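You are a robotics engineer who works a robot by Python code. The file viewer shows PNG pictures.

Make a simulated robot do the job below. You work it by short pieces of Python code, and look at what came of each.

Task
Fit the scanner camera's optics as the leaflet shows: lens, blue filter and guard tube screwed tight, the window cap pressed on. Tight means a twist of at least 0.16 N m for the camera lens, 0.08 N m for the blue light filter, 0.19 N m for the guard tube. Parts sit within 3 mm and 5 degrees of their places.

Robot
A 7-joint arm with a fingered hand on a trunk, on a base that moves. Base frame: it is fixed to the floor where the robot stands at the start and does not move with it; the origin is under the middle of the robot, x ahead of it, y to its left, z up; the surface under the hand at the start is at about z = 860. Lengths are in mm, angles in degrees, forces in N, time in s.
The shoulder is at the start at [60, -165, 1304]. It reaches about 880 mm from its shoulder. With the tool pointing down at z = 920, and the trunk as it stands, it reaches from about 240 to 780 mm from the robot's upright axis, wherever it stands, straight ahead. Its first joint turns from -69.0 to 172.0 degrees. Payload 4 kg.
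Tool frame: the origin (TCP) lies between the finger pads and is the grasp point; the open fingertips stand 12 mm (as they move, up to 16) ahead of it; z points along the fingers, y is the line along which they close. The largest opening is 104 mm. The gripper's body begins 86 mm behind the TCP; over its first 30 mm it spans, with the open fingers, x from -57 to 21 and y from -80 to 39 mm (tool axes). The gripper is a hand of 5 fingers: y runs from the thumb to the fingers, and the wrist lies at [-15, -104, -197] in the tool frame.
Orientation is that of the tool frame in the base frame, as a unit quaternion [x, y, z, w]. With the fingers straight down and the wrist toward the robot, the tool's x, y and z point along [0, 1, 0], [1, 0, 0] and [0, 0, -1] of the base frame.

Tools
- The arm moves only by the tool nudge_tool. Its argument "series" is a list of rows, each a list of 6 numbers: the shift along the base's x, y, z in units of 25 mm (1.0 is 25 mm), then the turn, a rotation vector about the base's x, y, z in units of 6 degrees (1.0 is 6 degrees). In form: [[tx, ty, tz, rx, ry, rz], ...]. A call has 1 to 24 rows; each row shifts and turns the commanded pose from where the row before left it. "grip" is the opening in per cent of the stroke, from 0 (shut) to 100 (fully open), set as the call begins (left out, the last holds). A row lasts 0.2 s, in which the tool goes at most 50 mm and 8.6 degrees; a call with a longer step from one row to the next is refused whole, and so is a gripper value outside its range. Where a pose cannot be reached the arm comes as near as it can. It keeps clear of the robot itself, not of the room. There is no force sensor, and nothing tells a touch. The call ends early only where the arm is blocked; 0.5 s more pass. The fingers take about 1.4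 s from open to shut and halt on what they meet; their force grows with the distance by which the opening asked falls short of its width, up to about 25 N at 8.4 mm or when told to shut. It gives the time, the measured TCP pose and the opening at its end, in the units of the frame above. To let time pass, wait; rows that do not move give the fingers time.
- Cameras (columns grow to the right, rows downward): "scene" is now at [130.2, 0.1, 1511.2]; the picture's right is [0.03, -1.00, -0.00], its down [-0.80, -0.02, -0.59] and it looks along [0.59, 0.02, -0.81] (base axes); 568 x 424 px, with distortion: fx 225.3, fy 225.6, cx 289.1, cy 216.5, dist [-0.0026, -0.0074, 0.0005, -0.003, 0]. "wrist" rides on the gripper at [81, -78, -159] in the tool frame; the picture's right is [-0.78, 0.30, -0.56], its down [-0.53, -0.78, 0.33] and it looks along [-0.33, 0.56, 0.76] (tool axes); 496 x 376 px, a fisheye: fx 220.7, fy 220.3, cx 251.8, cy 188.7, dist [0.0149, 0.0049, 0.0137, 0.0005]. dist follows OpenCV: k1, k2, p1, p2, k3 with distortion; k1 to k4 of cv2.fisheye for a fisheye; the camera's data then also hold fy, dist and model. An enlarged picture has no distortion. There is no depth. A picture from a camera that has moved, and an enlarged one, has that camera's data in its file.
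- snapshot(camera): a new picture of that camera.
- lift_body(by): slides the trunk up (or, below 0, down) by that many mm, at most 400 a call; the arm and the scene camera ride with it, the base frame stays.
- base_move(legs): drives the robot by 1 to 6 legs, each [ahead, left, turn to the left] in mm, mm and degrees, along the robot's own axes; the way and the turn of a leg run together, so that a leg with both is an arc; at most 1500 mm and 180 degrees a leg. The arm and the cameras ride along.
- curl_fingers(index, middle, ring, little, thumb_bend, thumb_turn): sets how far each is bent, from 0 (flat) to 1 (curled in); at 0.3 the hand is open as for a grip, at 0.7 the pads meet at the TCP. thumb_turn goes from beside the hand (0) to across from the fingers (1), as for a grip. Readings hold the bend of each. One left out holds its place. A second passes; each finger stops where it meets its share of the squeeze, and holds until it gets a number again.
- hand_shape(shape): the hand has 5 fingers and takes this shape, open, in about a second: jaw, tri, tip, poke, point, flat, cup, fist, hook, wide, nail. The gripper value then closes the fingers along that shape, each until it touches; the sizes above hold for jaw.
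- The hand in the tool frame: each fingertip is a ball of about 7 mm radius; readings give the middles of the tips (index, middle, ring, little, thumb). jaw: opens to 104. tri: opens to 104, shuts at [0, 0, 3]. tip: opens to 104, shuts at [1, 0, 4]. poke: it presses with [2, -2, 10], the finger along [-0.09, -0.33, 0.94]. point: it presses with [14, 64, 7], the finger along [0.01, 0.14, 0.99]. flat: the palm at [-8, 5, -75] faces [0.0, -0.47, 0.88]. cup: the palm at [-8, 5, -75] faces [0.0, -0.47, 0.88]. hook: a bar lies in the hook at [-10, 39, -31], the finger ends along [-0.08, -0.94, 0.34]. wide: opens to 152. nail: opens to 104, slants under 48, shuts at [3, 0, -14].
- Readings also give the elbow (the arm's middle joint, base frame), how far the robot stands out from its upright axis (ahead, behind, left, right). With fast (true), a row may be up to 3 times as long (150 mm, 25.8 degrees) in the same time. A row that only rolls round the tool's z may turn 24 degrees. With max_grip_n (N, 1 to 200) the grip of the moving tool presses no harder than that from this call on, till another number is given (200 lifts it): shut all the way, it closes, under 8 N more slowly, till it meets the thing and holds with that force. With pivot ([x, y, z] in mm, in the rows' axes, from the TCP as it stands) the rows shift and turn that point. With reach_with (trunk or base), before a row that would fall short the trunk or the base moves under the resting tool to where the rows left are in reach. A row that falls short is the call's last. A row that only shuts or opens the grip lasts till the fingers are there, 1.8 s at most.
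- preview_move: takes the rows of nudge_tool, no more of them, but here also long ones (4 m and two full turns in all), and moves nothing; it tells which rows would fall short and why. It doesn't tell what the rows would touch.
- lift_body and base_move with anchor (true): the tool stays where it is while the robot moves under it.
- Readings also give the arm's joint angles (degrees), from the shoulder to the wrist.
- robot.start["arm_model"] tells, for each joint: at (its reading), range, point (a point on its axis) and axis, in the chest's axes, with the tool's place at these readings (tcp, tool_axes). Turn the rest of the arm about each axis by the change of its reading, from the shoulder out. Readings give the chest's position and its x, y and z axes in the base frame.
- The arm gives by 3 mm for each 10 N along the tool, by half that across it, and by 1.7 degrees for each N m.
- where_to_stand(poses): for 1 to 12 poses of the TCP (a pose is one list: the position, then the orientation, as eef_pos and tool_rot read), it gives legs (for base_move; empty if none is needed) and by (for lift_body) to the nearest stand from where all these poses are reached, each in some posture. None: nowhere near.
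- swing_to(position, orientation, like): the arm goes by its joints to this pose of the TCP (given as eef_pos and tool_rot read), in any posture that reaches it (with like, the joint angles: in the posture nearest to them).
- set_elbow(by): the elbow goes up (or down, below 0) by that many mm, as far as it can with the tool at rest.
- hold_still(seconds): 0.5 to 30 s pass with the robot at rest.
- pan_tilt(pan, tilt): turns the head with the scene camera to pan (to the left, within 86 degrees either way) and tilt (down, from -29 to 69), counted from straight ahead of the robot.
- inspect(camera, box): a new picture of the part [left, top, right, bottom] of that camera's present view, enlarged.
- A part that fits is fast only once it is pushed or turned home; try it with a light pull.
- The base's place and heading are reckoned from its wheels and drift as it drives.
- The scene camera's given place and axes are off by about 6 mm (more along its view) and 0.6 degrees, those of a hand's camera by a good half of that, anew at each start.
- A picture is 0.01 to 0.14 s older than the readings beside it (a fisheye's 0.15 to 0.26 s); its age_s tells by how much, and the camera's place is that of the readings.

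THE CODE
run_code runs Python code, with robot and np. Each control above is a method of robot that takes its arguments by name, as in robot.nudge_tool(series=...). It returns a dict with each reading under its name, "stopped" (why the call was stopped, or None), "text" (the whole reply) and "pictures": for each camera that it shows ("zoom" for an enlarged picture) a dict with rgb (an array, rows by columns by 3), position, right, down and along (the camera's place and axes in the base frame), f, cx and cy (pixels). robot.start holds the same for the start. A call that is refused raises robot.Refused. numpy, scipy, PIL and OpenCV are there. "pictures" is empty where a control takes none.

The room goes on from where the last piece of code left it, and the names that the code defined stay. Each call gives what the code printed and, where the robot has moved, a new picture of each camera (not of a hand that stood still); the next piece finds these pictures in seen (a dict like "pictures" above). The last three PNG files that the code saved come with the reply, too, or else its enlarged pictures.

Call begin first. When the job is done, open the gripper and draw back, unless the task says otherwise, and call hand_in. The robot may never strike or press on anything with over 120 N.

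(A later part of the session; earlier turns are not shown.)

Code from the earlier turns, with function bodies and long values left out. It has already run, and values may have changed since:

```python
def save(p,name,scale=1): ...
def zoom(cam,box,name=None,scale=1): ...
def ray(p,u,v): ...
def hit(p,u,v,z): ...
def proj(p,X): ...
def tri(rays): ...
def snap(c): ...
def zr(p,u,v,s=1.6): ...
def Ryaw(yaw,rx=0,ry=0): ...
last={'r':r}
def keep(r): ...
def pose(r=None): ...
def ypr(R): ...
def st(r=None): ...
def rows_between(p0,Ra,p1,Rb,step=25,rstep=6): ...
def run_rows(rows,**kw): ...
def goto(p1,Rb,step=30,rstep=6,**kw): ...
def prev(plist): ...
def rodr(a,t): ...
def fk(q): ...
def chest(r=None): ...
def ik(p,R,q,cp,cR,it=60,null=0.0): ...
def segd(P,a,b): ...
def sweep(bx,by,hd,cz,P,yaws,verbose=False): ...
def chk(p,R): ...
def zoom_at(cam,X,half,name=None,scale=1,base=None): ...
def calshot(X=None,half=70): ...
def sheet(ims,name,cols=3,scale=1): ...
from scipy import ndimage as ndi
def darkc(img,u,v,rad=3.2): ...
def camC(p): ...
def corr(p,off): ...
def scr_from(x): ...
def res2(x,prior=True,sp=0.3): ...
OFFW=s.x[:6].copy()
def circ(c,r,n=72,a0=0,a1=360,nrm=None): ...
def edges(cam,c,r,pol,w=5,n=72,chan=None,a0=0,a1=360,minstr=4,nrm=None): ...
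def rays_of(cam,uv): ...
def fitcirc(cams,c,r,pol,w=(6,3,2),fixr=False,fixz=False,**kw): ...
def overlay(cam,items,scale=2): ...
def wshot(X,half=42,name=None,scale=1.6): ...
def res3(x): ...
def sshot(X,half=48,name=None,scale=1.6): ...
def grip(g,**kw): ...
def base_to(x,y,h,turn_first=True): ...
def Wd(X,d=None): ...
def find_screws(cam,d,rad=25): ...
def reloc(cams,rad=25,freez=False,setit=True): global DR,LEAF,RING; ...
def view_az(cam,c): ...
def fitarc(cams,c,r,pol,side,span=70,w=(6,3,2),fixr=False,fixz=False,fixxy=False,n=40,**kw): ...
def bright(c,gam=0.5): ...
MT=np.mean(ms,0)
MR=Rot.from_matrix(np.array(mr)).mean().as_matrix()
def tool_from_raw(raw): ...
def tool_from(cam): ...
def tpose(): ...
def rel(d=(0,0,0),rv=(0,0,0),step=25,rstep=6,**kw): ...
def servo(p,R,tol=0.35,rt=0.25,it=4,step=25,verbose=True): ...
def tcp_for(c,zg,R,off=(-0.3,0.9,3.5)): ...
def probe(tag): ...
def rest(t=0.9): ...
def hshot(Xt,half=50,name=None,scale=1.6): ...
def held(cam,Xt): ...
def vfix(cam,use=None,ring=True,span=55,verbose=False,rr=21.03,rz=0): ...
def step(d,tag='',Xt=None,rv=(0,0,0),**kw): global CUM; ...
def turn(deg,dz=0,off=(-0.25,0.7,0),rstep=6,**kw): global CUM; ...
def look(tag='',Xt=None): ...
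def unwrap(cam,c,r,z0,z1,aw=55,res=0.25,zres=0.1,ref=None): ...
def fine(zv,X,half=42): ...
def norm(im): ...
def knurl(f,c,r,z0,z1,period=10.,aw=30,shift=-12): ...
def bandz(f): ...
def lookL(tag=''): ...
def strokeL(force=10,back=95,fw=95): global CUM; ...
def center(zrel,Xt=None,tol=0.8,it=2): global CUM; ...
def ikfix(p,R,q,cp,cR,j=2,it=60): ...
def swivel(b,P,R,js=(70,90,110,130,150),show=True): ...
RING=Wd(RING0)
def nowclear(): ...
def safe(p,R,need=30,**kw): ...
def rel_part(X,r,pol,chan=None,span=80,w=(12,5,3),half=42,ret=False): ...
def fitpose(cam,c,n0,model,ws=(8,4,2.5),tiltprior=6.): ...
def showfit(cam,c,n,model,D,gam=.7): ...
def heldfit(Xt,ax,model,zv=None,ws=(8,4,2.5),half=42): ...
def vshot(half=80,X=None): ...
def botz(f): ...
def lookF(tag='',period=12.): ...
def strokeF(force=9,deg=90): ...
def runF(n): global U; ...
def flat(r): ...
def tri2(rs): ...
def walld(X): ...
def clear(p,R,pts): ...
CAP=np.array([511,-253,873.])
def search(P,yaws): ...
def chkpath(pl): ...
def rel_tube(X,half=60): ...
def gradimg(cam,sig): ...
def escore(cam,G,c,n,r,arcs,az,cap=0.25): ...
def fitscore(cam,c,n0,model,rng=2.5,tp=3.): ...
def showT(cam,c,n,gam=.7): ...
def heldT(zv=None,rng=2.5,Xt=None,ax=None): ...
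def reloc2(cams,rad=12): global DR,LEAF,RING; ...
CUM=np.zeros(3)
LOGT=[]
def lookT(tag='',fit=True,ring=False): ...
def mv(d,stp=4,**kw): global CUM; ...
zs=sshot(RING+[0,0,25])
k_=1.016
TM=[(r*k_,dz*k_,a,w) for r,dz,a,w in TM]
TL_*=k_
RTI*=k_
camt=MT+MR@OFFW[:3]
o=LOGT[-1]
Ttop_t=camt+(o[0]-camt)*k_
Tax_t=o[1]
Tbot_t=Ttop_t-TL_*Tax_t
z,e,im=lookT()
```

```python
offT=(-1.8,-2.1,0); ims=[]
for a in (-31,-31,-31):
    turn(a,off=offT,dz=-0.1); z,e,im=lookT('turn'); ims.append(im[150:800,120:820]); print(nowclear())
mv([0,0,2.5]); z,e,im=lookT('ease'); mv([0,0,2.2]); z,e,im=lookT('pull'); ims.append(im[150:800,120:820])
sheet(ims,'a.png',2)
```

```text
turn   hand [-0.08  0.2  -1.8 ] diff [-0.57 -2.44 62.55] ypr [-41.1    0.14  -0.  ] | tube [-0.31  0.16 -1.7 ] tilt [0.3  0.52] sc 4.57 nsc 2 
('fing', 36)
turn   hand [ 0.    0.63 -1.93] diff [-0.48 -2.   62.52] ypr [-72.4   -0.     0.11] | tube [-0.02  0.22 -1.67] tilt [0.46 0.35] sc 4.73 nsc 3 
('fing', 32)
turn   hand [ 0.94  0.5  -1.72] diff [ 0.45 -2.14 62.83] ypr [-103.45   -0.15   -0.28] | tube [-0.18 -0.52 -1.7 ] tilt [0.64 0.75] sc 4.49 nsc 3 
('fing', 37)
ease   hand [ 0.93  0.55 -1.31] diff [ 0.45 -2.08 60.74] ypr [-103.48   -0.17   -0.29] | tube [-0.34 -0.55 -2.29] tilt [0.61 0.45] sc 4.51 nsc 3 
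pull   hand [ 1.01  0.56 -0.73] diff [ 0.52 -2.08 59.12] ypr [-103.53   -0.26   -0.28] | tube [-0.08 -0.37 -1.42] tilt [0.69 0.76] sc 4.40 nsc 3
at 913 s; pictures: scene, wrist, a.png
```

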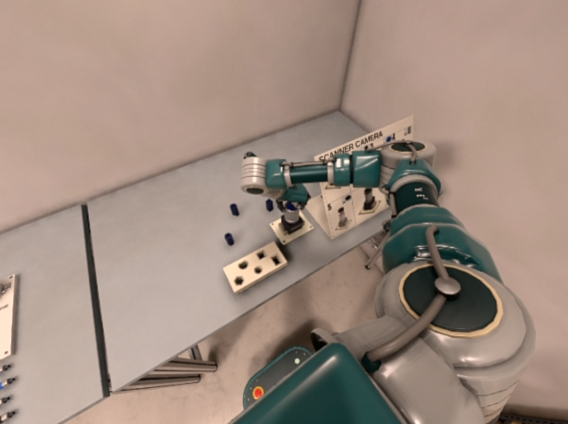

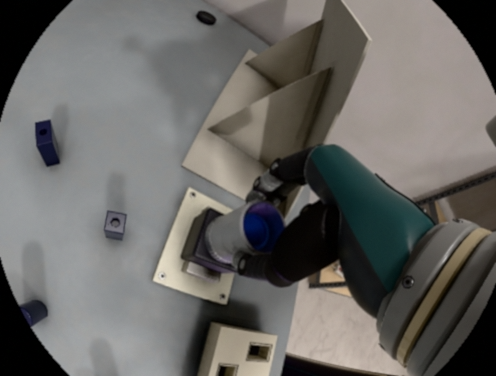

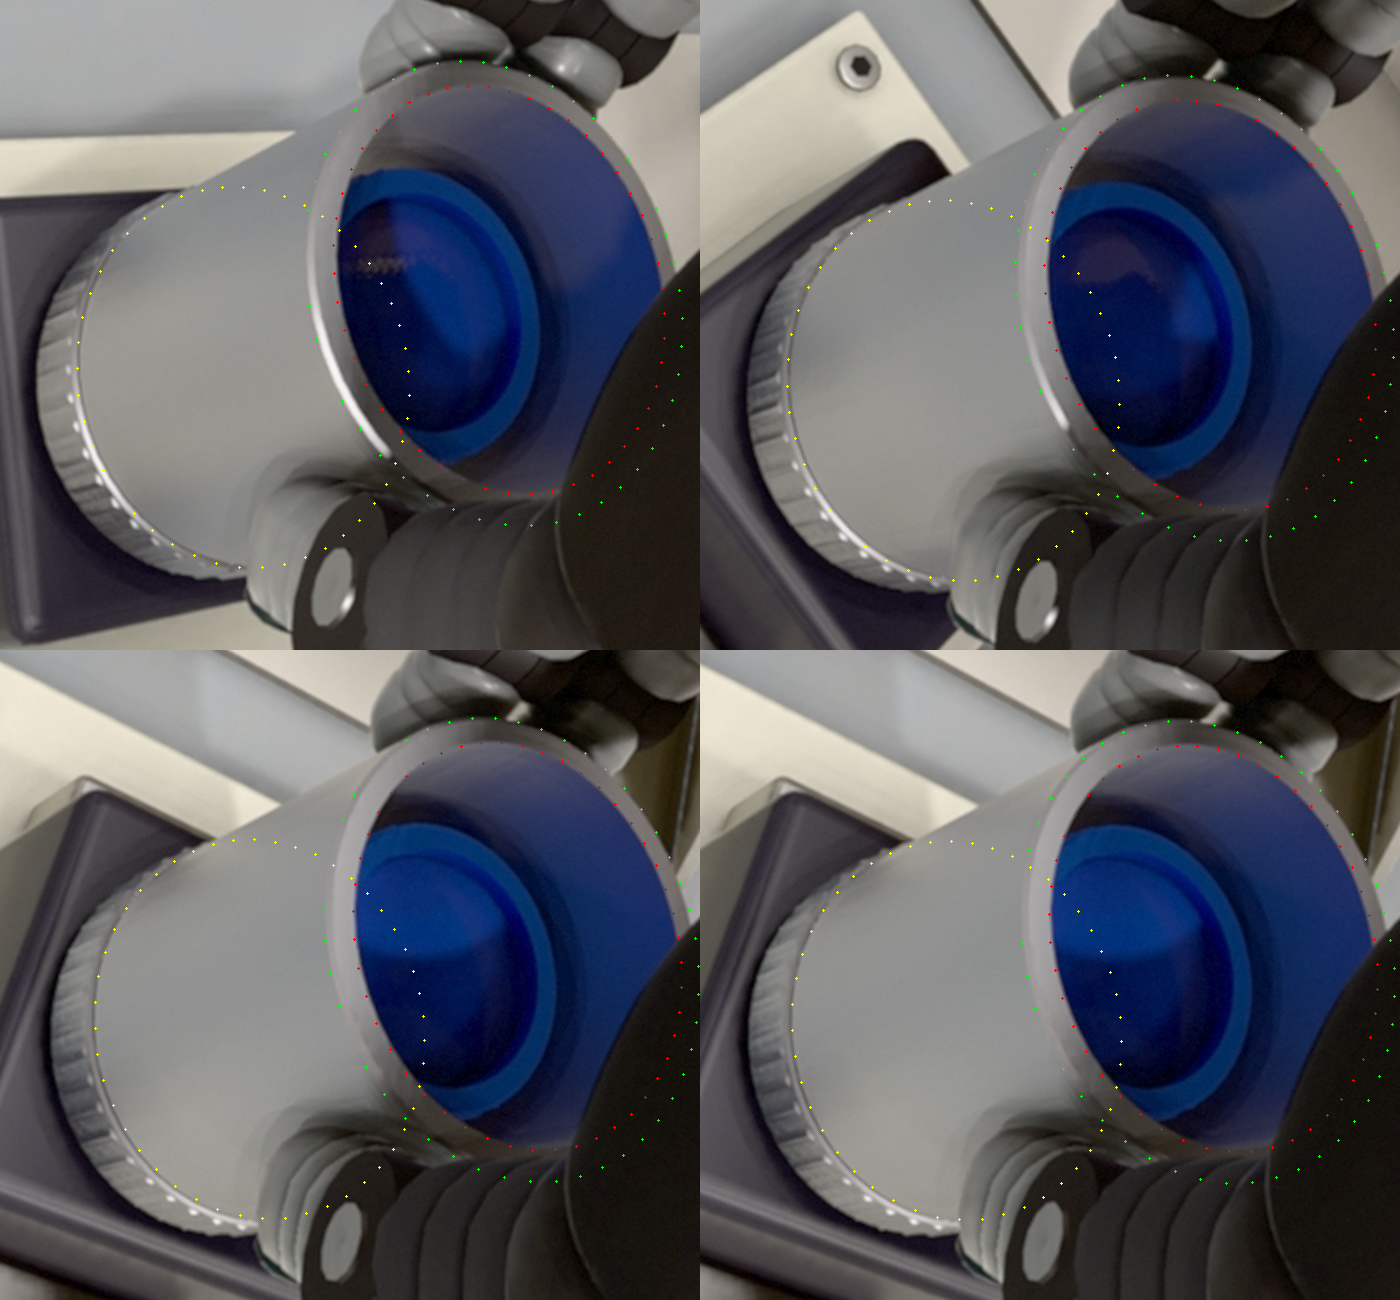

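```python
mv([0,0,1.5]); z,e,im=lookT('pull'); mv([0,0,-3]); grip(68)
U=[];LOG=[]
Ttop_t=np.array([-0.6,-0.6,-15.3]); Tax_t=np.array([0,0,-1.]); Tbot_t=Ttop_t+[0,0,TL_]; offT=(-0.6,-0.6,0)
def edgez(f,r,z0,z1,ref,aw,chan,sign):
    u=unwrap(f,RING,r,RING[2]+z0,RING[2]+z1,aw=aw,zres=0.05,ref=ref).astype(np.float32)@np.array(chan,np.float32); u=u.mean(1)
    zz=np.arange(z1,z0,-0.05)[:len(u)]; g=sign*np.gradient(ndi.gaussian_filter1d(u,5)); i=g.argmax(); w=np.clip(g-g.max()/2,0,None)*(np.abs(np.arange(len(g))-i)<25); return float((w*zz).sum()/w.sum())
def lookT2(tag='',period=7.5):
    rest(); z=vfix(vshot(80,RING-[0,0,25]),ring=False); e=held(z,Tbot_t)-RING; f=fine(z,RING+[0,0,30],50); y=ypr(tool_from(z)[1])[0]; az=view_az(f,RING)
    tb=edgez(f,25.4,-10,2,az-10,20,[1,1,1],-1); fz=edgez(f,16.7,45,53,az+195,20,[-1,0.5,0.5],+1)
    U.append(norm(unwrap(f,RING,25.2,RING[2]-10,RING[2]+14,zres=0.2,aw=45,ref=y+120)))
    k=knurl(f,RING,25.3,RING[2]+tb+3,RING[2]+tb+9,period=period,aw=36,shift=-5)
    tp=np.array(last['r']['fingertips'])
    print('%-6s'%tag,'hand',e,'yaw %.2f'%y,'foot %.2f filt %.2f d %.2f'%(tb,fz,tb-fz),'knurl',k,'tipx',tp[[0,1,4],0],last['r']['stopped'] or '')
    LOG.append(dict(tag=tag,b=tb,d=tb-fz,k=k[0],y=y,f=f,z=z,e=e)); return z,e,f
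def centerT(zrel,tol=0.9,it=2):
    global CUM
    for i in range(it):
        rest(); e=held(vfix(vshot(80,RING-[0,0,25]),ring=False),Tbot_t)-RING; d=-e+[0,0,zrel]
        if np.linalg.norm(d)<tol: break
        rel(d*0.7); CUM=CUM+d*0.7
def strokeT(force=10,deg=94):
    turn(deg,rstep=8,off=offT); centerT(np.mean([l['b'] for l in LOG[-2:]])-LOG[0]['b']-1.9)
    grip(0,max_grip_n=force); lookT2('shut'); turn(-deg,dz=-0.2,rstep=8,off=offT); lookT2('turned'); grip(68); return lookT2('open')
lookT2('open'); strokeT(); strokeT()
sheet(U,'a.png',3,1.5)
```

```text
pull   hand [ 0.84  0.49 -0.08] diff [ 0.36 -2.14 58.27] ypr [-103.46   -0.26   -0.27] | tube [ 0.21  0.3  -1.46] tilt [0.67 0.15] sc 4.44 nsc 3 
open   hand [ 2.41 -2.97 -0.04] yaw -103.56 foot -1.25 filt 49.00 d -50.24 knurl (6.3, 2.4) tipx [ 9.4 -8.8  0.7] 
shut   hand [ 0.21 -0.12 -1.56] yaw -9.58 foot -1.29 filt 48.84 d -50.13 knurl (3.4, 2.0) tipx [ 8.9 -9.7 -0.1] 
turned hand [ 0.3  -1.1  -1.94] yaw -103.32 foot -1.56 filt 49.06 d -50.62 knurl (2.0, 2.2) tipx [  8.7 -10.2   0.1] 
open   hand [ 0.19 -0.99 -2.9 ] yaw -103.43 foot -1.45 filt 49.21 d -50.66 knurl (2.1, 2.1) tipx [ 9.1 -8.8  0.1] 
shut   hand [ 0.19 -0.21 -2.11] yaw -9.57 foot -1.51 filt 48.78 d -50.29 knurl (7.2, 1.7) tipx [ 9.2 -9.1 -0.2] 
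turned hand [ 0.27 -0.72 -2.04] yaw -103.33 foot -1.79 filt 49.12 d -50.91 knurl (6.4, 2.3) tipx [ 8.  -9.1 -0.2] 
open   hand [ 0.99 -0.48 -1.7 ] yaw -103.36 foot -1.68 filt 49.21 d -50.89 knurl (6.5, 2.3) tipx [ 8.9 -8.3 -0.1]
at 948 s; pictures: scene, wrist, a.png
```

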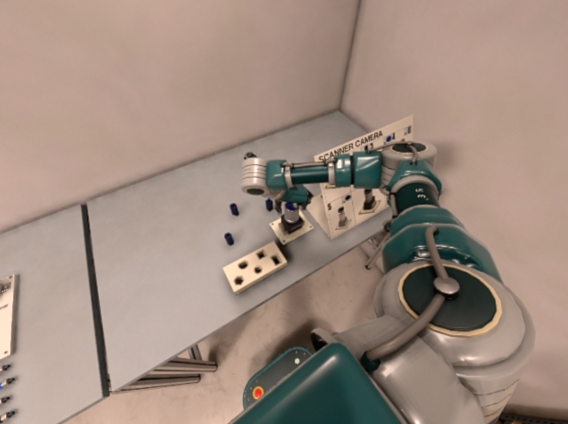

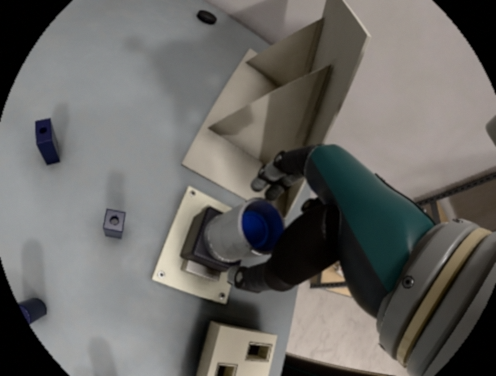

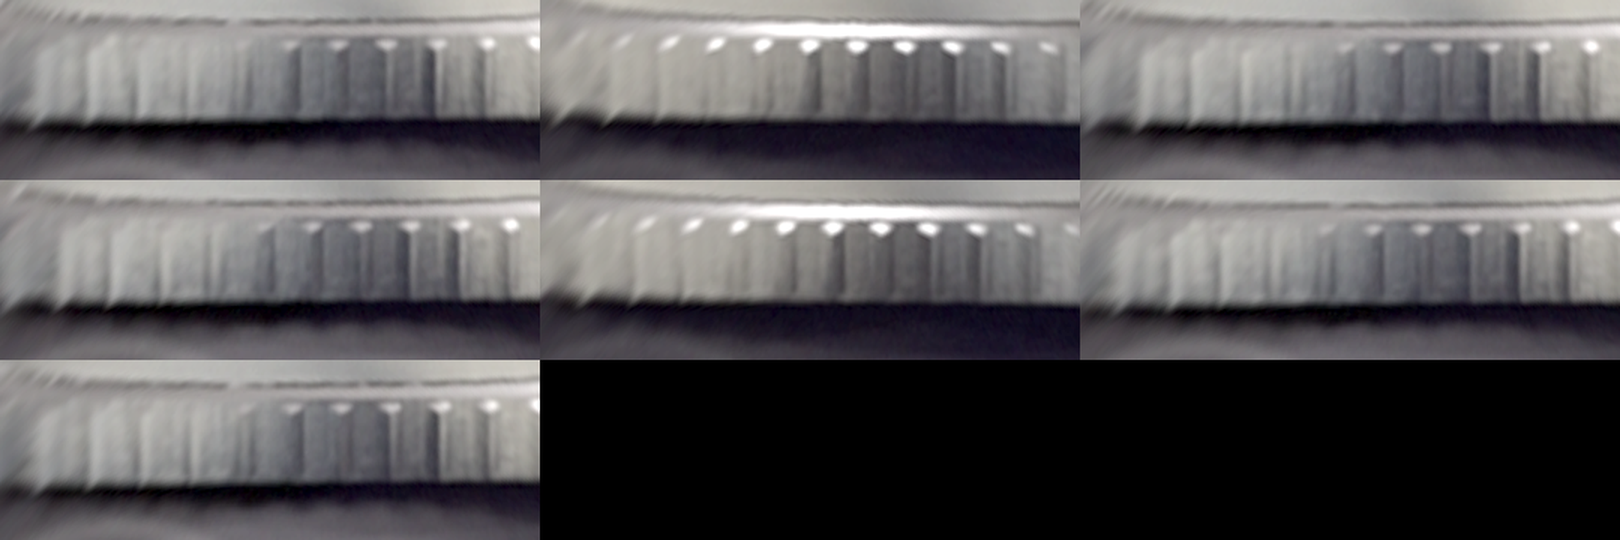

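```python
PT_=360/44; lookT2.__defaults__=('',PT_)
def runT(n):
    global U
    U=[]
    for i in range(n):
        strokeT(); db=(LOG[-1]['b']+LOG[-2]['b'])/2-(LOG[-4]['b']+LOG[-5]['b'])/2; dk=(LOG[-1]['k']-LOG[-4]['k']+PT_/2)%PT_-PT_/2
        print('--> sank %.2f knurl moved %.1f'%(db,dk))
        if (db>-0.09 and abs(dk)<2) or last['r']['stopped'] or abs(LOG[-2]['e'][0])>3: break
    sheet(U[-9:],'a.png',3,1.1)
runT(8)
```

```text
shut   hand [-0.43  0.42 -2.71] yaw -9.45 foot -1.76 filt 48.78 d -50.55 knurl (5.1, 1.6) tipx [ 9.4 -8.5 -0.4] 
turned hand [-0.12  0.06 -2.44] yaw -103.38 foot -1.56 filt 49.41 d -50.97 knurl (4.0, 2.5) tipx [ 9.4 -9.   1.1] 
open   hand [ 0.02 -0.47 -3.02] yaw -103.40 foot -1.78 filt 49.18 d -50.96 knurl (4.2, 2.5) tipx [ 9.2 -8.8 -0.1] 
--> sank 0.07 knurl moved -2.3
shut   hand [-0.41  0.06 -2.61] yaw -9.61 foot -1.99 filt 48.83 d -50.82 knurl (2.0, 1.4) tipx [ 9.  -8.1  0.7] 
turned hand [-0.2  -0.52 -2.24] yaw -103.14 foot -2.07 filt 49.22 d -51.28 knurl (2.2, 2.1) tipx [ 9.2 -8.9  0.1] 
open   hand [-0.23 -0.52 -1.3 ] yaw -103.25 foot -2.33 filt 49.08 d -51.40 knurl (0.7, 1.8) tipx [ 9.5 -9.4 -0.2] 
--> sank -0.53 knurl moved -3.5
shut   hand [ 0.62  0.31 -2.85] yaw -9.44 foot -2.24 filt 48.81 d -51.05 knurl (8.0, 1.7) tipx [ 8.8 -9.2 -0.1] 
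turned hand [-0.19 -0.9  -2.97] yaw -103.42 foot -2.32 filt 49.17 d -51.50 knurl (5.7, 2.3) tipx [  8.8 -10.2   1.2] 
open   hand [-0.44 -0.57 -3.47] yaw -103.35 foot -2.42 filt 49.14 d -51.56 knurl (5.6, 2.2) tipx [ 8.6 -9.1  1.1] 
--> sank -0.17 knurl moved -3.3
shut   hand [ 0.2  -0.2  -2.77] yaw -9.47 foot -2.59 filt 48.74 d -51.33 knurl (4.0, 1.3) tipx [ 8.7 -9.4  0.6] 
turned hand [-0.63 -0.87 -2.64] yaw -103.36 foot -2.72 filt 49.18 d -51.90 knurl (2.4, 2.2) tipx [ 8.7 -8.8  0.6] 
open   hand [-0.95 -1.49 -2.1 ] yaw -103.46 foot -2.97 filt 48.95 d -51.92 knurl (2.3, 1.7) tipx [ 8.9 -8.2 -0.1] 
--> sank -0.48 knurl moved -3.3
shut   hand [ 0.    0.33 -3.97] yaw -9.55 foot -2.92 filt 48.73 d -51.65 knurl (0.5, 1.6) tipx [ 8.5 -9.2 -0.6] 
turned hand [-0.1  -0.34 -3.77] yaw -103.36 foot -3.07 filt 48.96 d -52.03 knurl (8.2, 1.9) tipx [ 8.5 -9.2 -1.1] 
open   hand [ 0.36 -0.07 -3.25] yaw -103.40 foot -2.92 filt 49.05 d -51.98 knurl (0.5, 1.9) tipx [ 8.  -8.3  0.3] 
--> sank -0.15 knurl moved -1.8
shut   hand [-0.09 -0.58 -3.88] yaw -9.66 foot -2.89 filt 48.86 d -51.75 knurl (7.2, 1.6) tipx [ 9.  -9.1  0. ] 
turned hand [-0.34 -0.6  -3.71] yaw -103.34 foot -3.14 filt 49.07 d -52.21 knurl (4.4, 1.5) tipx [ 9.  -8.8 -0.3] 
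open   hand [ 0.83 -0.7  -2.72] yaw -103.36 foot -3.28 filt 49.09 d -52.37 knurl (4.3, 2.0) tipx [ 9.6 -8.7 -0.3] 
--> sank -0.21 knurl moved 3.8
shut   hand [ 0.54 -0.33 -3.87] yaw -9.45 foot -3.16 filt 48.88 d -52.04 knurl (3.7, 1.3) tipx [ 9.5 -8.8 -0.5] 
turned hand [-0.4  -1.1  -3.78] yaw -103.46 foot -3.35 filt 49.08 d -52.43 knurl (1.1, 0.9) tipx [ 8.3 -8.8 -0.1] 
open   hand [ 0.73 -0.68 -3.26] yaw -103.48 foot -3.46 filt 49.06 d -52.52 knurl (0.7, 1.2) tipx [ 8.8 -9.2 -0.3] 
--> sank -0.20 knurl moved -3.6
shut   hand [ 0.12 -0.49 -4.12] yaw -9.50 foot -3.46 filt 48.80 d -52.26 knurl (0.6, 1.7) tipx [ 8.9 -9.4 -0.1] 
turned hand [ 0.04 -0.57 -4.69] yaw -103.33 foot -3.58 filt 49.08 d -52.66 knurl (6.4, 0.9) tipx [ 9.  -8.8 -0.2] 
open   hand [ 0.52 -0.88 -5.27] yaw -103.37 foot -3.72 filt 49.02 d -52.74 knurl (6.6, 1.6) tipx [ 9.1 -8.3  0.6] 
--> sank -0.24 knurl moved -2.3
at 1061 s; pictures: scene, wrist, a.png
```

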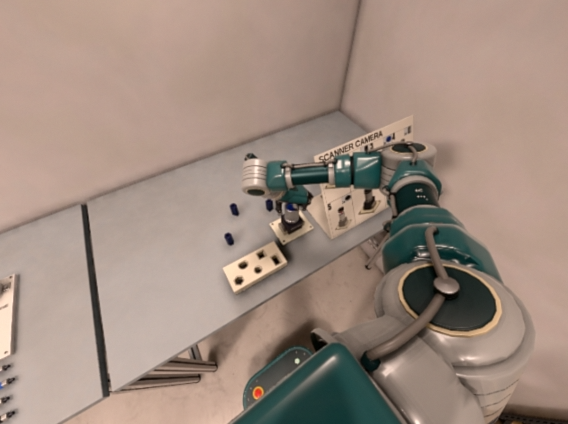

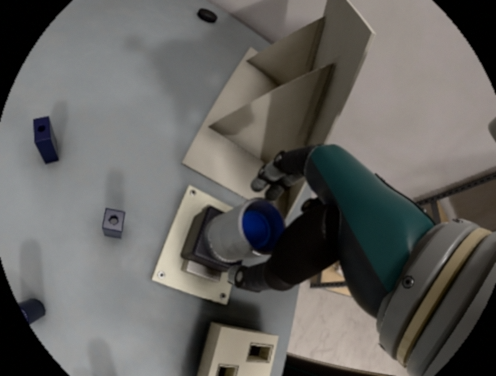

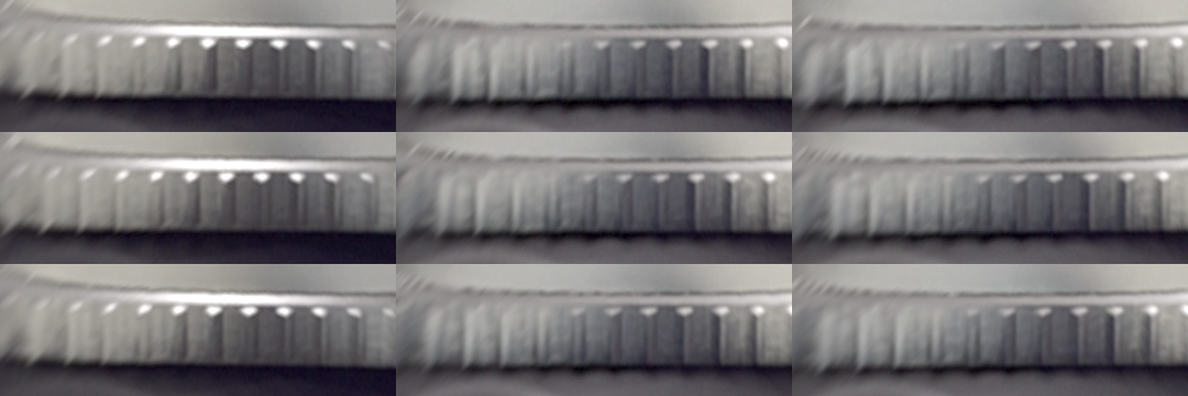

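```python
runT(8)
```

```text
shut   hand [ 0.06  0.48 -4.7 ] yaw -9.85 foot -3.70 filt 48.88 d -52.57 knurl (6.2, 1.2) tipx [ 8.4 -9.4  0.2] 
turned hand [ 0.46 -1.05 -4.78] yaw -103.26 foot -3.78 filt 49.15 d -52.93 knurl (5.3, 1.5) tipx [ 8.8 -9.4 -1.2] 
open   hand [ 0.58 -0.41 -5.13] yaw -103.32 foot -3.83 filt 49.14 d -52.98 knurl (5.4, 1.4) tipx [ 9.8 -8.6  0.2] 
--> sank -0.16 knurl moved -1.2
shut   hand [ 0.51 -0.52 -4.9 ] yaw -9.63 foot -3.80 filt 48.90 d -52.70 knurl (5.7, 1.5) tipx [ 8.1 -9.2  0.1] 
turned hand [-0.2  -0.92 -4.61] yaw -103.26 foot -3.93 filt 49.21 d -53.15 knurl (3.1, 1.1) tipx [ 9.7 -9.   0.1] 
open   hand [ 0.04 -0.75 -5.07] yaw -103.32 foot -3.93 filt 49.19 d -53.12 knurl (3.5, 1.2) tipx [ 8.8 -9.   0.4] 
--> sank -0.13 knurl moved -1.9
shut   hand [ 0.05  0.77 -4.37] yaw -9.40 foot -4.50 filt 48.63 d -53.13 knurl (3.0, 1.5) tipx [ 9.3 -9.5  0.2] 
turned hand [ 0.42 -0.78 -4.53] yaw -103.25 foot -4.26 filt 49.01 d -53.26 knurl (2.1, 0.7) tipx [ 8.9 -8.7 -0.5] 
open   hand [ 0.12 -0.77 -5.1 ] yaw -103.30 foot -4.24 filt 49.03 d -53.27 knurl (1.6, 0.7) tipx [ 8.7 -9.4 -0.2] 
--> sank -0.32 knurl moved -1.9
shut   hand [ 0.21 -0.33 -4.99] yaw -9.47 foot -4.40 filt 48.80 d -53.20 knurl (2.1, 1.9) tipx [ 9.  -8.8  0.7] 
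turned hand [ 0.35 -0.62 -4.79] yaw -103.34 foot -2.06 filt 49.15 d -51.21 knurl (3.6, 2.8) tipx [ 9.2 -8.8  0.1] 
open   hand [ 0.62 -0.68 -4.55] yaw -103.40 foot -2.03 filt 49.13 d -51.16 knurl (3.6, 2.3) tipx [ 8.7 -7.7  0. ] 
--> sank 2.21 knurl moved 2.0
shut   hand [-0.29  0.83 -3.09] yaw -9.42 foot -4.54 filt 48.90 d -53.44 knurl (7.3, 2.0) tipx [ 9.4 -9.  -0.5] 
turned hand [ 3.74 -0.92 -1.88] yaw -103.48 foot -2.55 filt 49.11 d -51.66 knurl (1.7, 1.9) tipx [ 9.3 -9.   1.9] 
open   hand [ 1.13 -0.09 -2.73] yaw -103.44 foot -2.29 filt 49.21 d -51.50 knurl (2.0, 2.8) tipx [ 9.1 -8.8  0.3] 
--> sank -0.38 knurl moved -1.6
at 1129 s; pictures: scene, wrist, a.png
```

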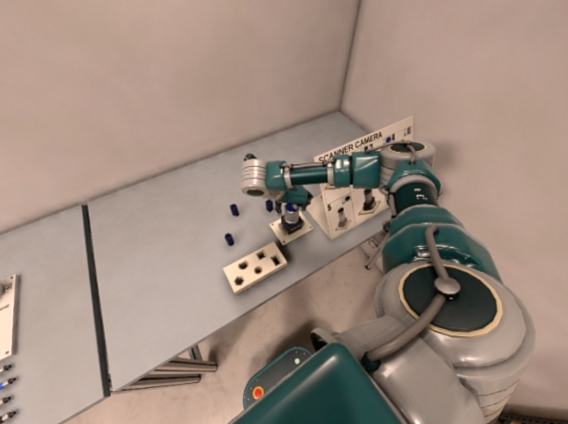

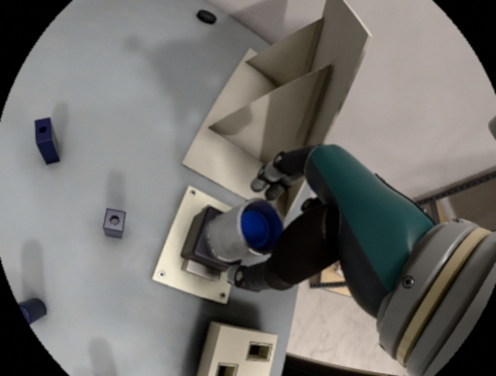

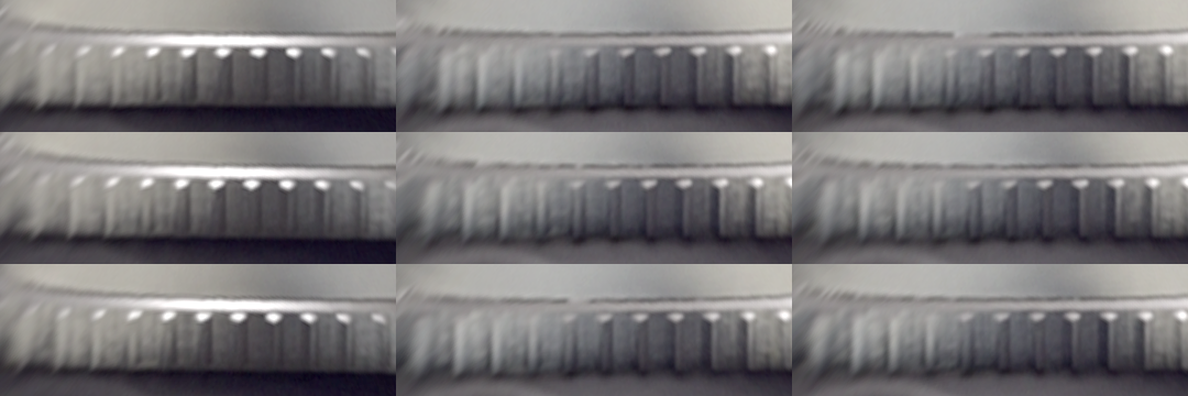

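```python
def snugT(force,n=5,stepdeg=4,lagmax=0.9):
    global U
    centerT(-5.3,tol=0.7,it=3); lookT2('open'); n0=len(LOG)-1; y0=LOG[-1]['y']
    grip(0,max_grip_n=force); lookT2('shut'); tot=0
    for k in range(n):
        turn(-stepdeg,rstep=2,off=offT); tot+=stepdeg; lookT2('t-%d'%tot); lag=LOG[-1]['y']-(y0-tot); print('   lag %.2f -> %.2f Nm'%(lag,lag/1.7))
        if lag>lagmax or abs(last['r']['fingertips'][4][0])>4: break
    grip(68); lookT2('open')
    sheet([norm(unwrap(l['f'],RING,25.2,RING[2]-6,RING[2]+10,zres=0.4,aw=35,ref=-94+135)) for l in LOG[n0:]],'a.png',1,3)
turn(20,rstep=8,off=offT); snugT(15)
```

```text
open   hand [ 0.25 -0.61 -5.31] yaw -83.51 foot -3.06 filt 48.83 d -51.88 knurl (7.3, 3.8) tipx [ 9.1 -8.8  0.3] 
shut   hand [ 0.22 -0.99 -5.49] yaw -83.58 foot -3.15 filt 48.82 d -51.97 knurl (7.4, 3.9) tipx [ 9.  -8.7 -0.1] 
t-4    hand [ 0.68 -0.44 -5.34] yaw -87.23 foot -2.75 filt 49.26 d -52.01 knurl (2.9, 2.8) tipx [ 9.4 -8.6 -1.3] 
   lag 0.27 -> 0.16 Nm
t-8    hand [ 0.51 -0.52 -5.38] yaw -90.68 foot -3.23 filt 48.88 d -52.11 knurl (5.5, 3.0) tipx [ 9.5 -9.1 -0.1] 
   lag 0.83 -> 0.49 Nm
t-12   hand [-0.11 -0.53 -5.39] yaw -94.45 foot -3.08 filt 49.26 d -52.34 knurl (4.6, 2.6) tipx [10.  -9.1 -0.1] 
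   lag 1.06 -> 0.62 Nm
open   hand [ 0.1  -0.26 -4.48] yaw -95.21 foot -2.57 filt 49.23 d -51.80 knurl (5.3, 3.0) tipx [ 8.9 -8.5  0.1]
at 1146 s; pictures: scene, wrist, a.png
```

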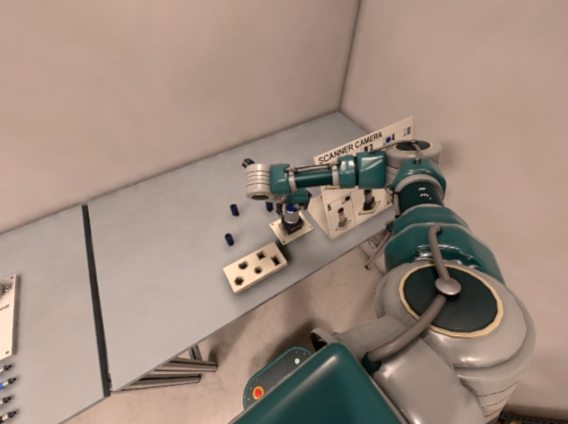

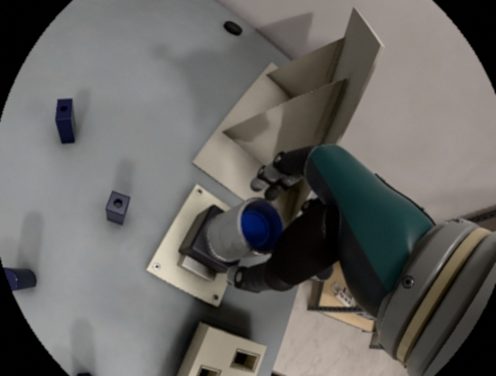

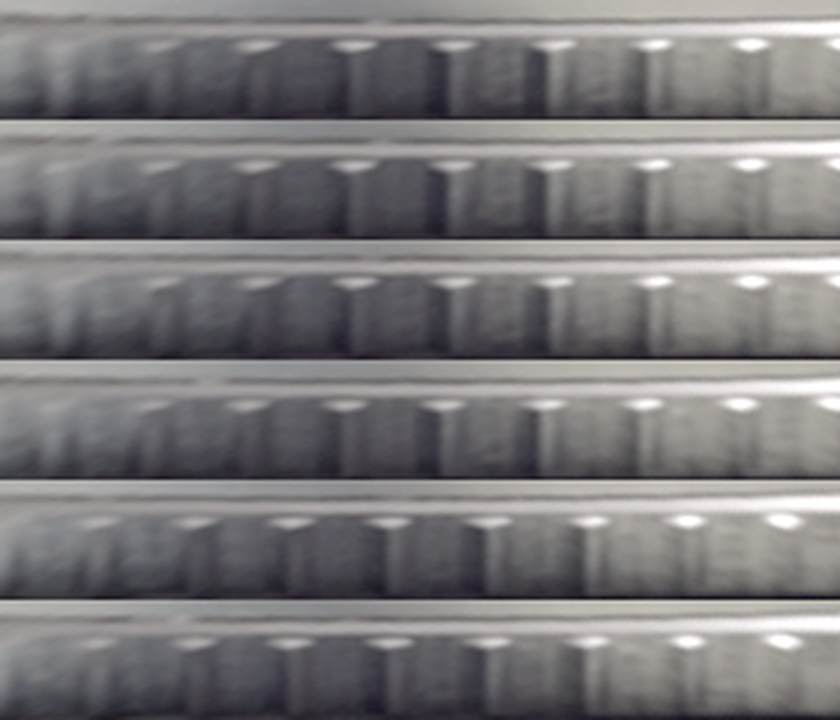

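```python
rel([0,0,55],step=15); rest(); V=[]
for p,R in [([372,325,1050],Ryaw(-90)),([360,322,1050],Ryaw(-55)),([365,312,1050],Ryaw(-20))]:
    safe(p,R,need=25); rest(); zv=vfix(vshot(80,RING-[0,0,15]),ring=False,verbose=True); V.append(fine(zv,RING+[0,0,40],48))
ft_=fitarc(V,RING+[0,0,62.3],21.4,+1,'far',span=80,w=(6,4,3),chan=[1,0.3,-0.6]); print(ft_,ft_[0][:3]-RING)
print(fitarc(V,ft_[0][:3],21.4,+1,'far',span=80,w=(4,3),chan=[1,0.3,-0.6],fixr=True))
x=ft_[0]
sheet([overlay(bright(v,.8),[circ(x[:3],x[3]),circ(RING+[0,0,-5.5],25.4,36)])[100:900,100:900] for v in V],'a.png',3,0.7)
sshot(RING+[0,0,25],name='b.png');
```

```text
t 1148.5 pos [ 372.6  323.4 1048.7] yaw,leanx,leany [-90.23   0.11  -0.  ] w 71.3 stopped None J [70.7, 56.1, -85.0, 114.6, 52.3, -113.9, 139.7] elbow [148.3, 191.4, 1282.7]
   clear ('fing', 51)
   vfix ['s1', 's2', 's3'] 0 [ 0.44 -0.27 -0.6   0.01 -0.02  0.07] 0.6
t 1151.1 pos [ 359.5  321.8 1050.6] yaw,leanx,leany [-54.98   0.1   -0.33] w 71.3 stopped None J [70.5, 68.4, -88.5, 127.4, 38.9, -94.7, 110.8] elbow [87.2, 157.7, 1301.3]
   clear ('fing', 39)
   vfix ['s1', 's2', 's3', 's4'] 0 [-0.54  0.04  0.49 -0.03  0.05 -0.08] 4.8
t 1153.8 pos [ 366.   313.1 1051.4] yaw,leanx,leany [-19.7   -0.13   0.19] w 71.3 stopped None J [69.7, 80.5, -88.5, 127.4, 39.3, -63.8, 75.2] elbow [19.5, 138.4, 1324.9]
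   clear ('fing', 47)
   vfix ['s1', 's3', 's4'] 0 [-0.12  0.32 -0.24  0.02  0.02  0.01] 0.3
(array([375.96, 298.79, 989.97,  21.45]), 0.07, 120) [-0.18  0.07 61.47]
(array([375.96, 298.79, 990.06,  21.4 ]), 0.07, 120)
at 1155 s; pictures: scene, wrist, a.png, b.png
```

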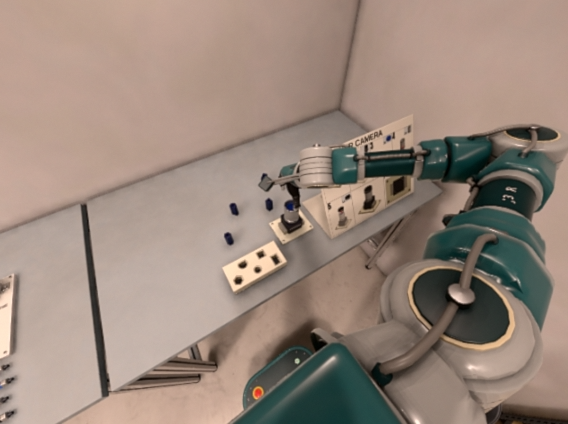

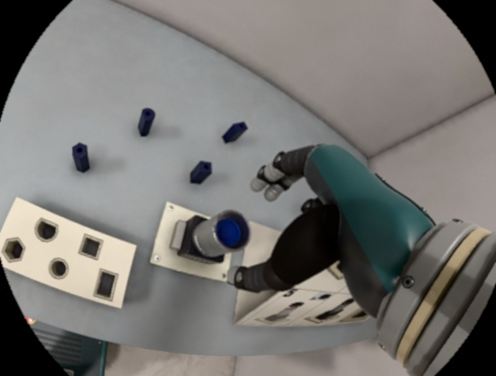

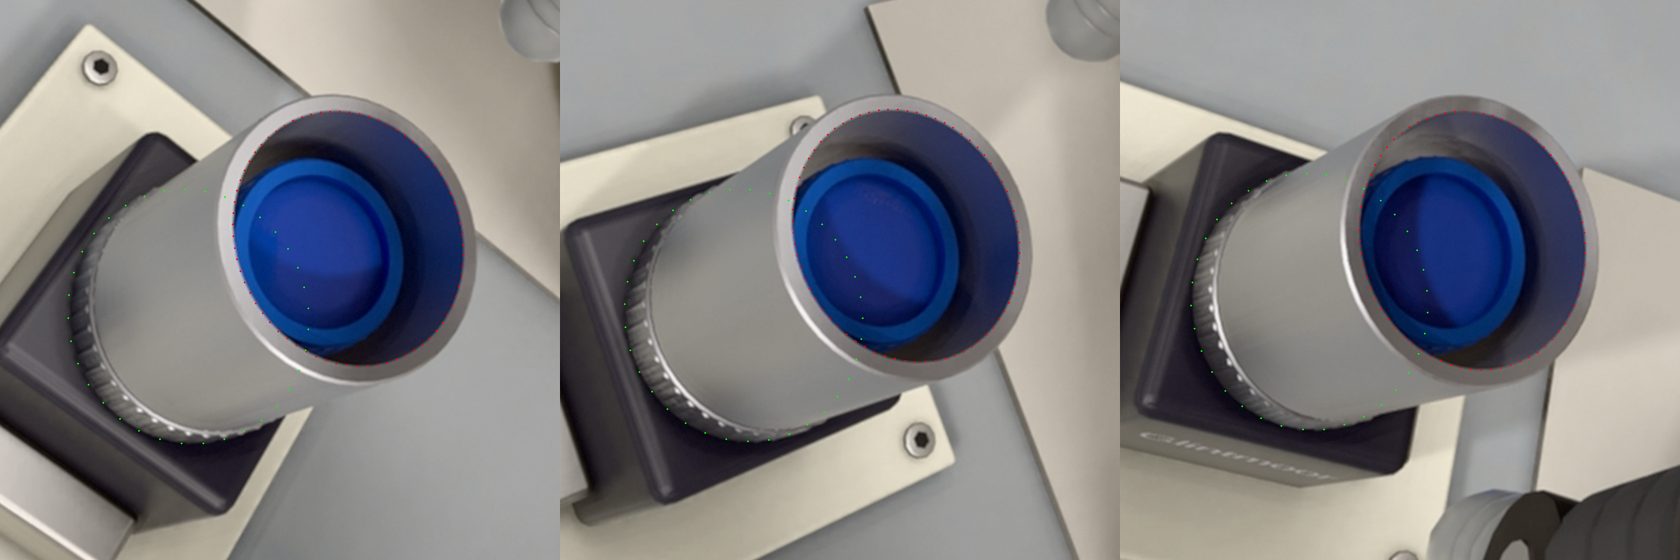

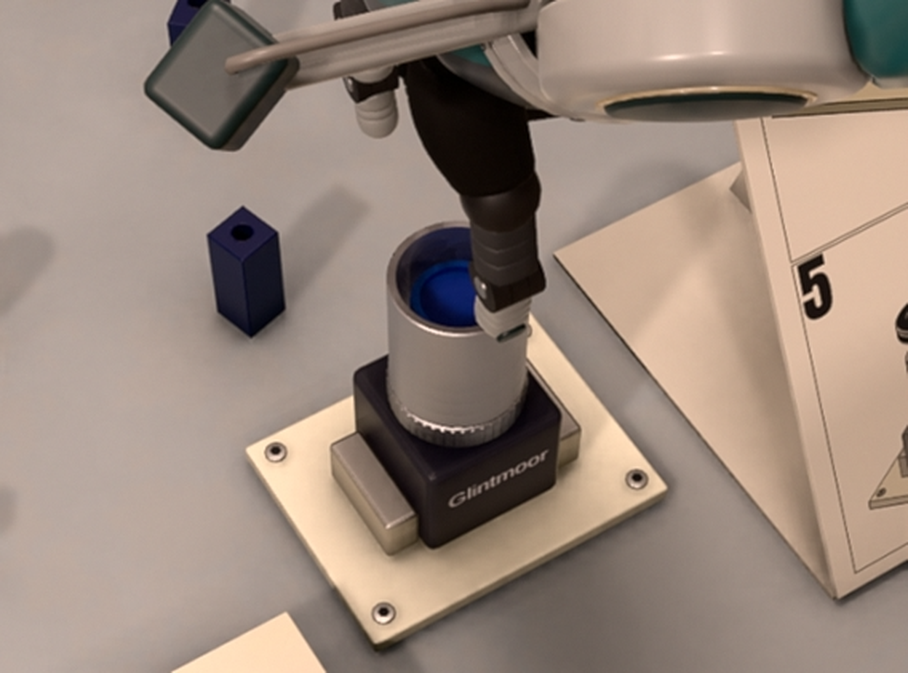

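```python
TTOP=61.5
safe([400,350,1130],Ryaw(-30)); safe([495,380,1220],Ryaw(-42)); keep(robot.lift_body(by=55))
base_to(-3,205,28); keep(robot.pan_tilt(pan=-55,tilt=55)); rest(); st()
DR=np.array([4,8,0.8,0]); z=sshot([378,300,890],name='b.png'); reloc([z],rad=55); CAPc=Wd(CAP); print(CAPc)
chkpath([([640,100,1200],Ryaw(-40)),([630,-100,1120],Ryaw(-75)),([560,-180,1020],Ryaw(-105)),(CAPc+[0,0,60],Ryaw(-108)),(CAPc,Ryaw(-108))])
```

```text
t 1156.0 pos [ 402.6  350.  1129.3] yaw,leanx,leany [-30.16  -0.16   0.04] w 71.3 stopped None J [81.8, 69.4, -84.4, 126.6, 49.6, -85.1, 83.4] elbow [88.1, 155.9, 1328.7]
   clear ('fing', 82)
t 1157.6 pos [ 495.3  379.2 1219.2] yaw,leanx,leany [-42.1   -0.16  -0.2 ] w 71.3 stopped None J [92.3, 49.7, -80.7, 105.8, 56.6, -100.2, 86.2] elbow [191.6, 209.8, 1359.8]
   clear ('fing', 172)
[4.4, 217.6, 29.4] None
t 1166.4 pos [ 616.8  315.3 1273.6] yaw,leanx,leany [-7.38  0.    0.  ] w 71.3 stopped None J [92.0, 49.8, -80.9, 106.1, 56.3, -99.9, 86.5] elbow [462.3, 1.3, 1416.3]
reloc [ 7.69 14.44  1.51 -0.  ] [('s1', [0.0, -0.0]), ('s2', [0.1, -0.1]), ('s3', [-0.2, 0.1]), ('s4', [0.1, -0.1])]
[ 533.09 -234.83  873.  ]
[ 640  100 1200] (139, 'welbow') 0.0 [ 84.  74. -84. 110.  52. -99. 101.] [ 395. -125. 1395.]
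[ 630 -100 1120] (76, 'welbow') 0.0 [ 75.  88. -89.  97.  54. -92. 117.] [ 333. -179. 1397.]
[ 560 -180 1020] (70, 'welbow') 0.0 [ 65.  89. -98.  88.  65. -85. 142.] [ 326. -184. 1391.]
[ 533.09 -234.83  933.  ] (71, 'welbow') 0.0 [  56.   84. -106.   76.   69.  -67.  144.] [ 342. -171. 1369.]
[ 533.09 -234.83  873.  ] (71, 'whand') 0.0 [  50.   75. -109.   65.   73.  -60.  145.] [ 365. -143. 1331.]
at 1166 s; pictures: scene, wrist, b.png
```

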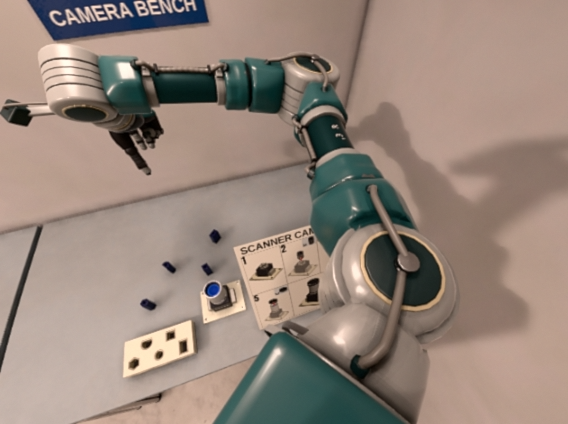

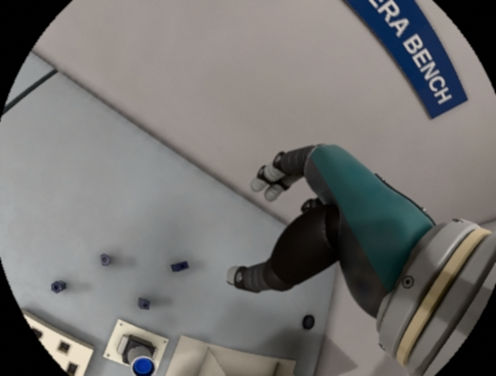

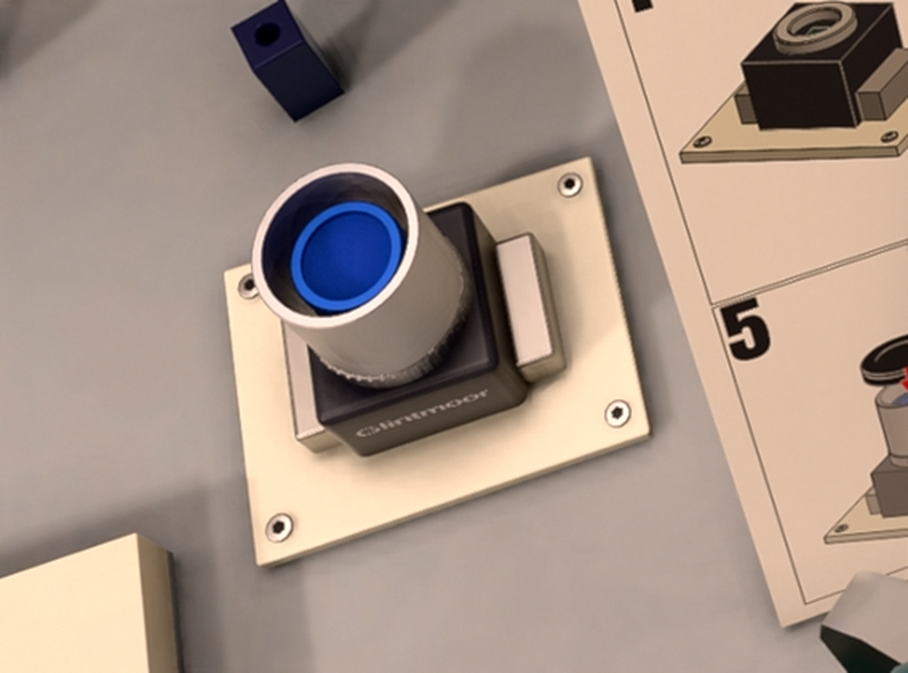

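```python
grip(80)
safe([640,100,1200],Ryaw(-40),need=50); safe([630,-100,1120],Ryaw(-75),need=50); safe([560,-160,1020],Ryaw(-95),need=45); rest()
CV=[wshot(CAPc,42)]
safe([520,-200,980],Ryaw(-115),need=40); rest(); CV.append(wshot(CAPc,42))
safe([535,-225,940],Ryaw(-108),need=40,step=15); rest(); CV.append(wshot(CAPc,48))
sheet([bright(v,.5)['rgb'] for v in CV],'a.png',3,1.1)
zs=sshot(CAPc); save(bright(zs,.6),'b.png',1.6)
```

```text
t 1169.1 pos [ 639.2  100.2 1199.9] yaw,leanx,leany [-39.79   0.     0.  ] w 83.2 stopped None J [80.2, 74.2, -80.7, 110.4, 51.1, -99.6, 101.5] elbow [391.8, -123.4, 1395.7]
   clear ('welbow', 138)
t 1171.3 pos [ 630.2 -100.1 1117.4] yaw,leanx,leany [-75.07   0.11   0.01] w 83.2 stopped None J [69.8, 88.5, -83.6, 97.7, 53.7, -92.8, 117.3] elbow [330.1, -175.9, 1394.6]
   clear ('welbow', 72)
t 1172.8 pos [ 561.4 -160.5 1022.4] yaw,leanx,leany [-95.16  -0.12  -0.22] w 83.2 stopped None J [59.0, 90.6, -91.1, 94.9, 59.2, -84.6, 138.9] elbow [316.4, -185.5, 1392.2]
   clear ('welbow', 63)
t 1174.9 pos [ 518.8 -198.7  979.7] yaw,leanx,leany [-115.18   -0.22    0.05] w 83.2 stopped None J [53.8, 89.7, -94.5, 87.4, 69.6, -80.8, 151.3] elbow [321.8, -183.0, 1387.8]
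   clear ('welbow', 65)
t 1177.0 pos [ 534.6 -224.8  939. ] yaw,leanx,leany [-107.72   -0.19    0.26] w 83.2 stopped None J [49.9, 85.8, -96.8, 79.1, 67.2, -70.9, 144.5] elbow [331.3, -174.5, 1372.5]
   clear ('welbow', 76)
at 1178 s; pictures: scene, wrist, a.png, b.png
```

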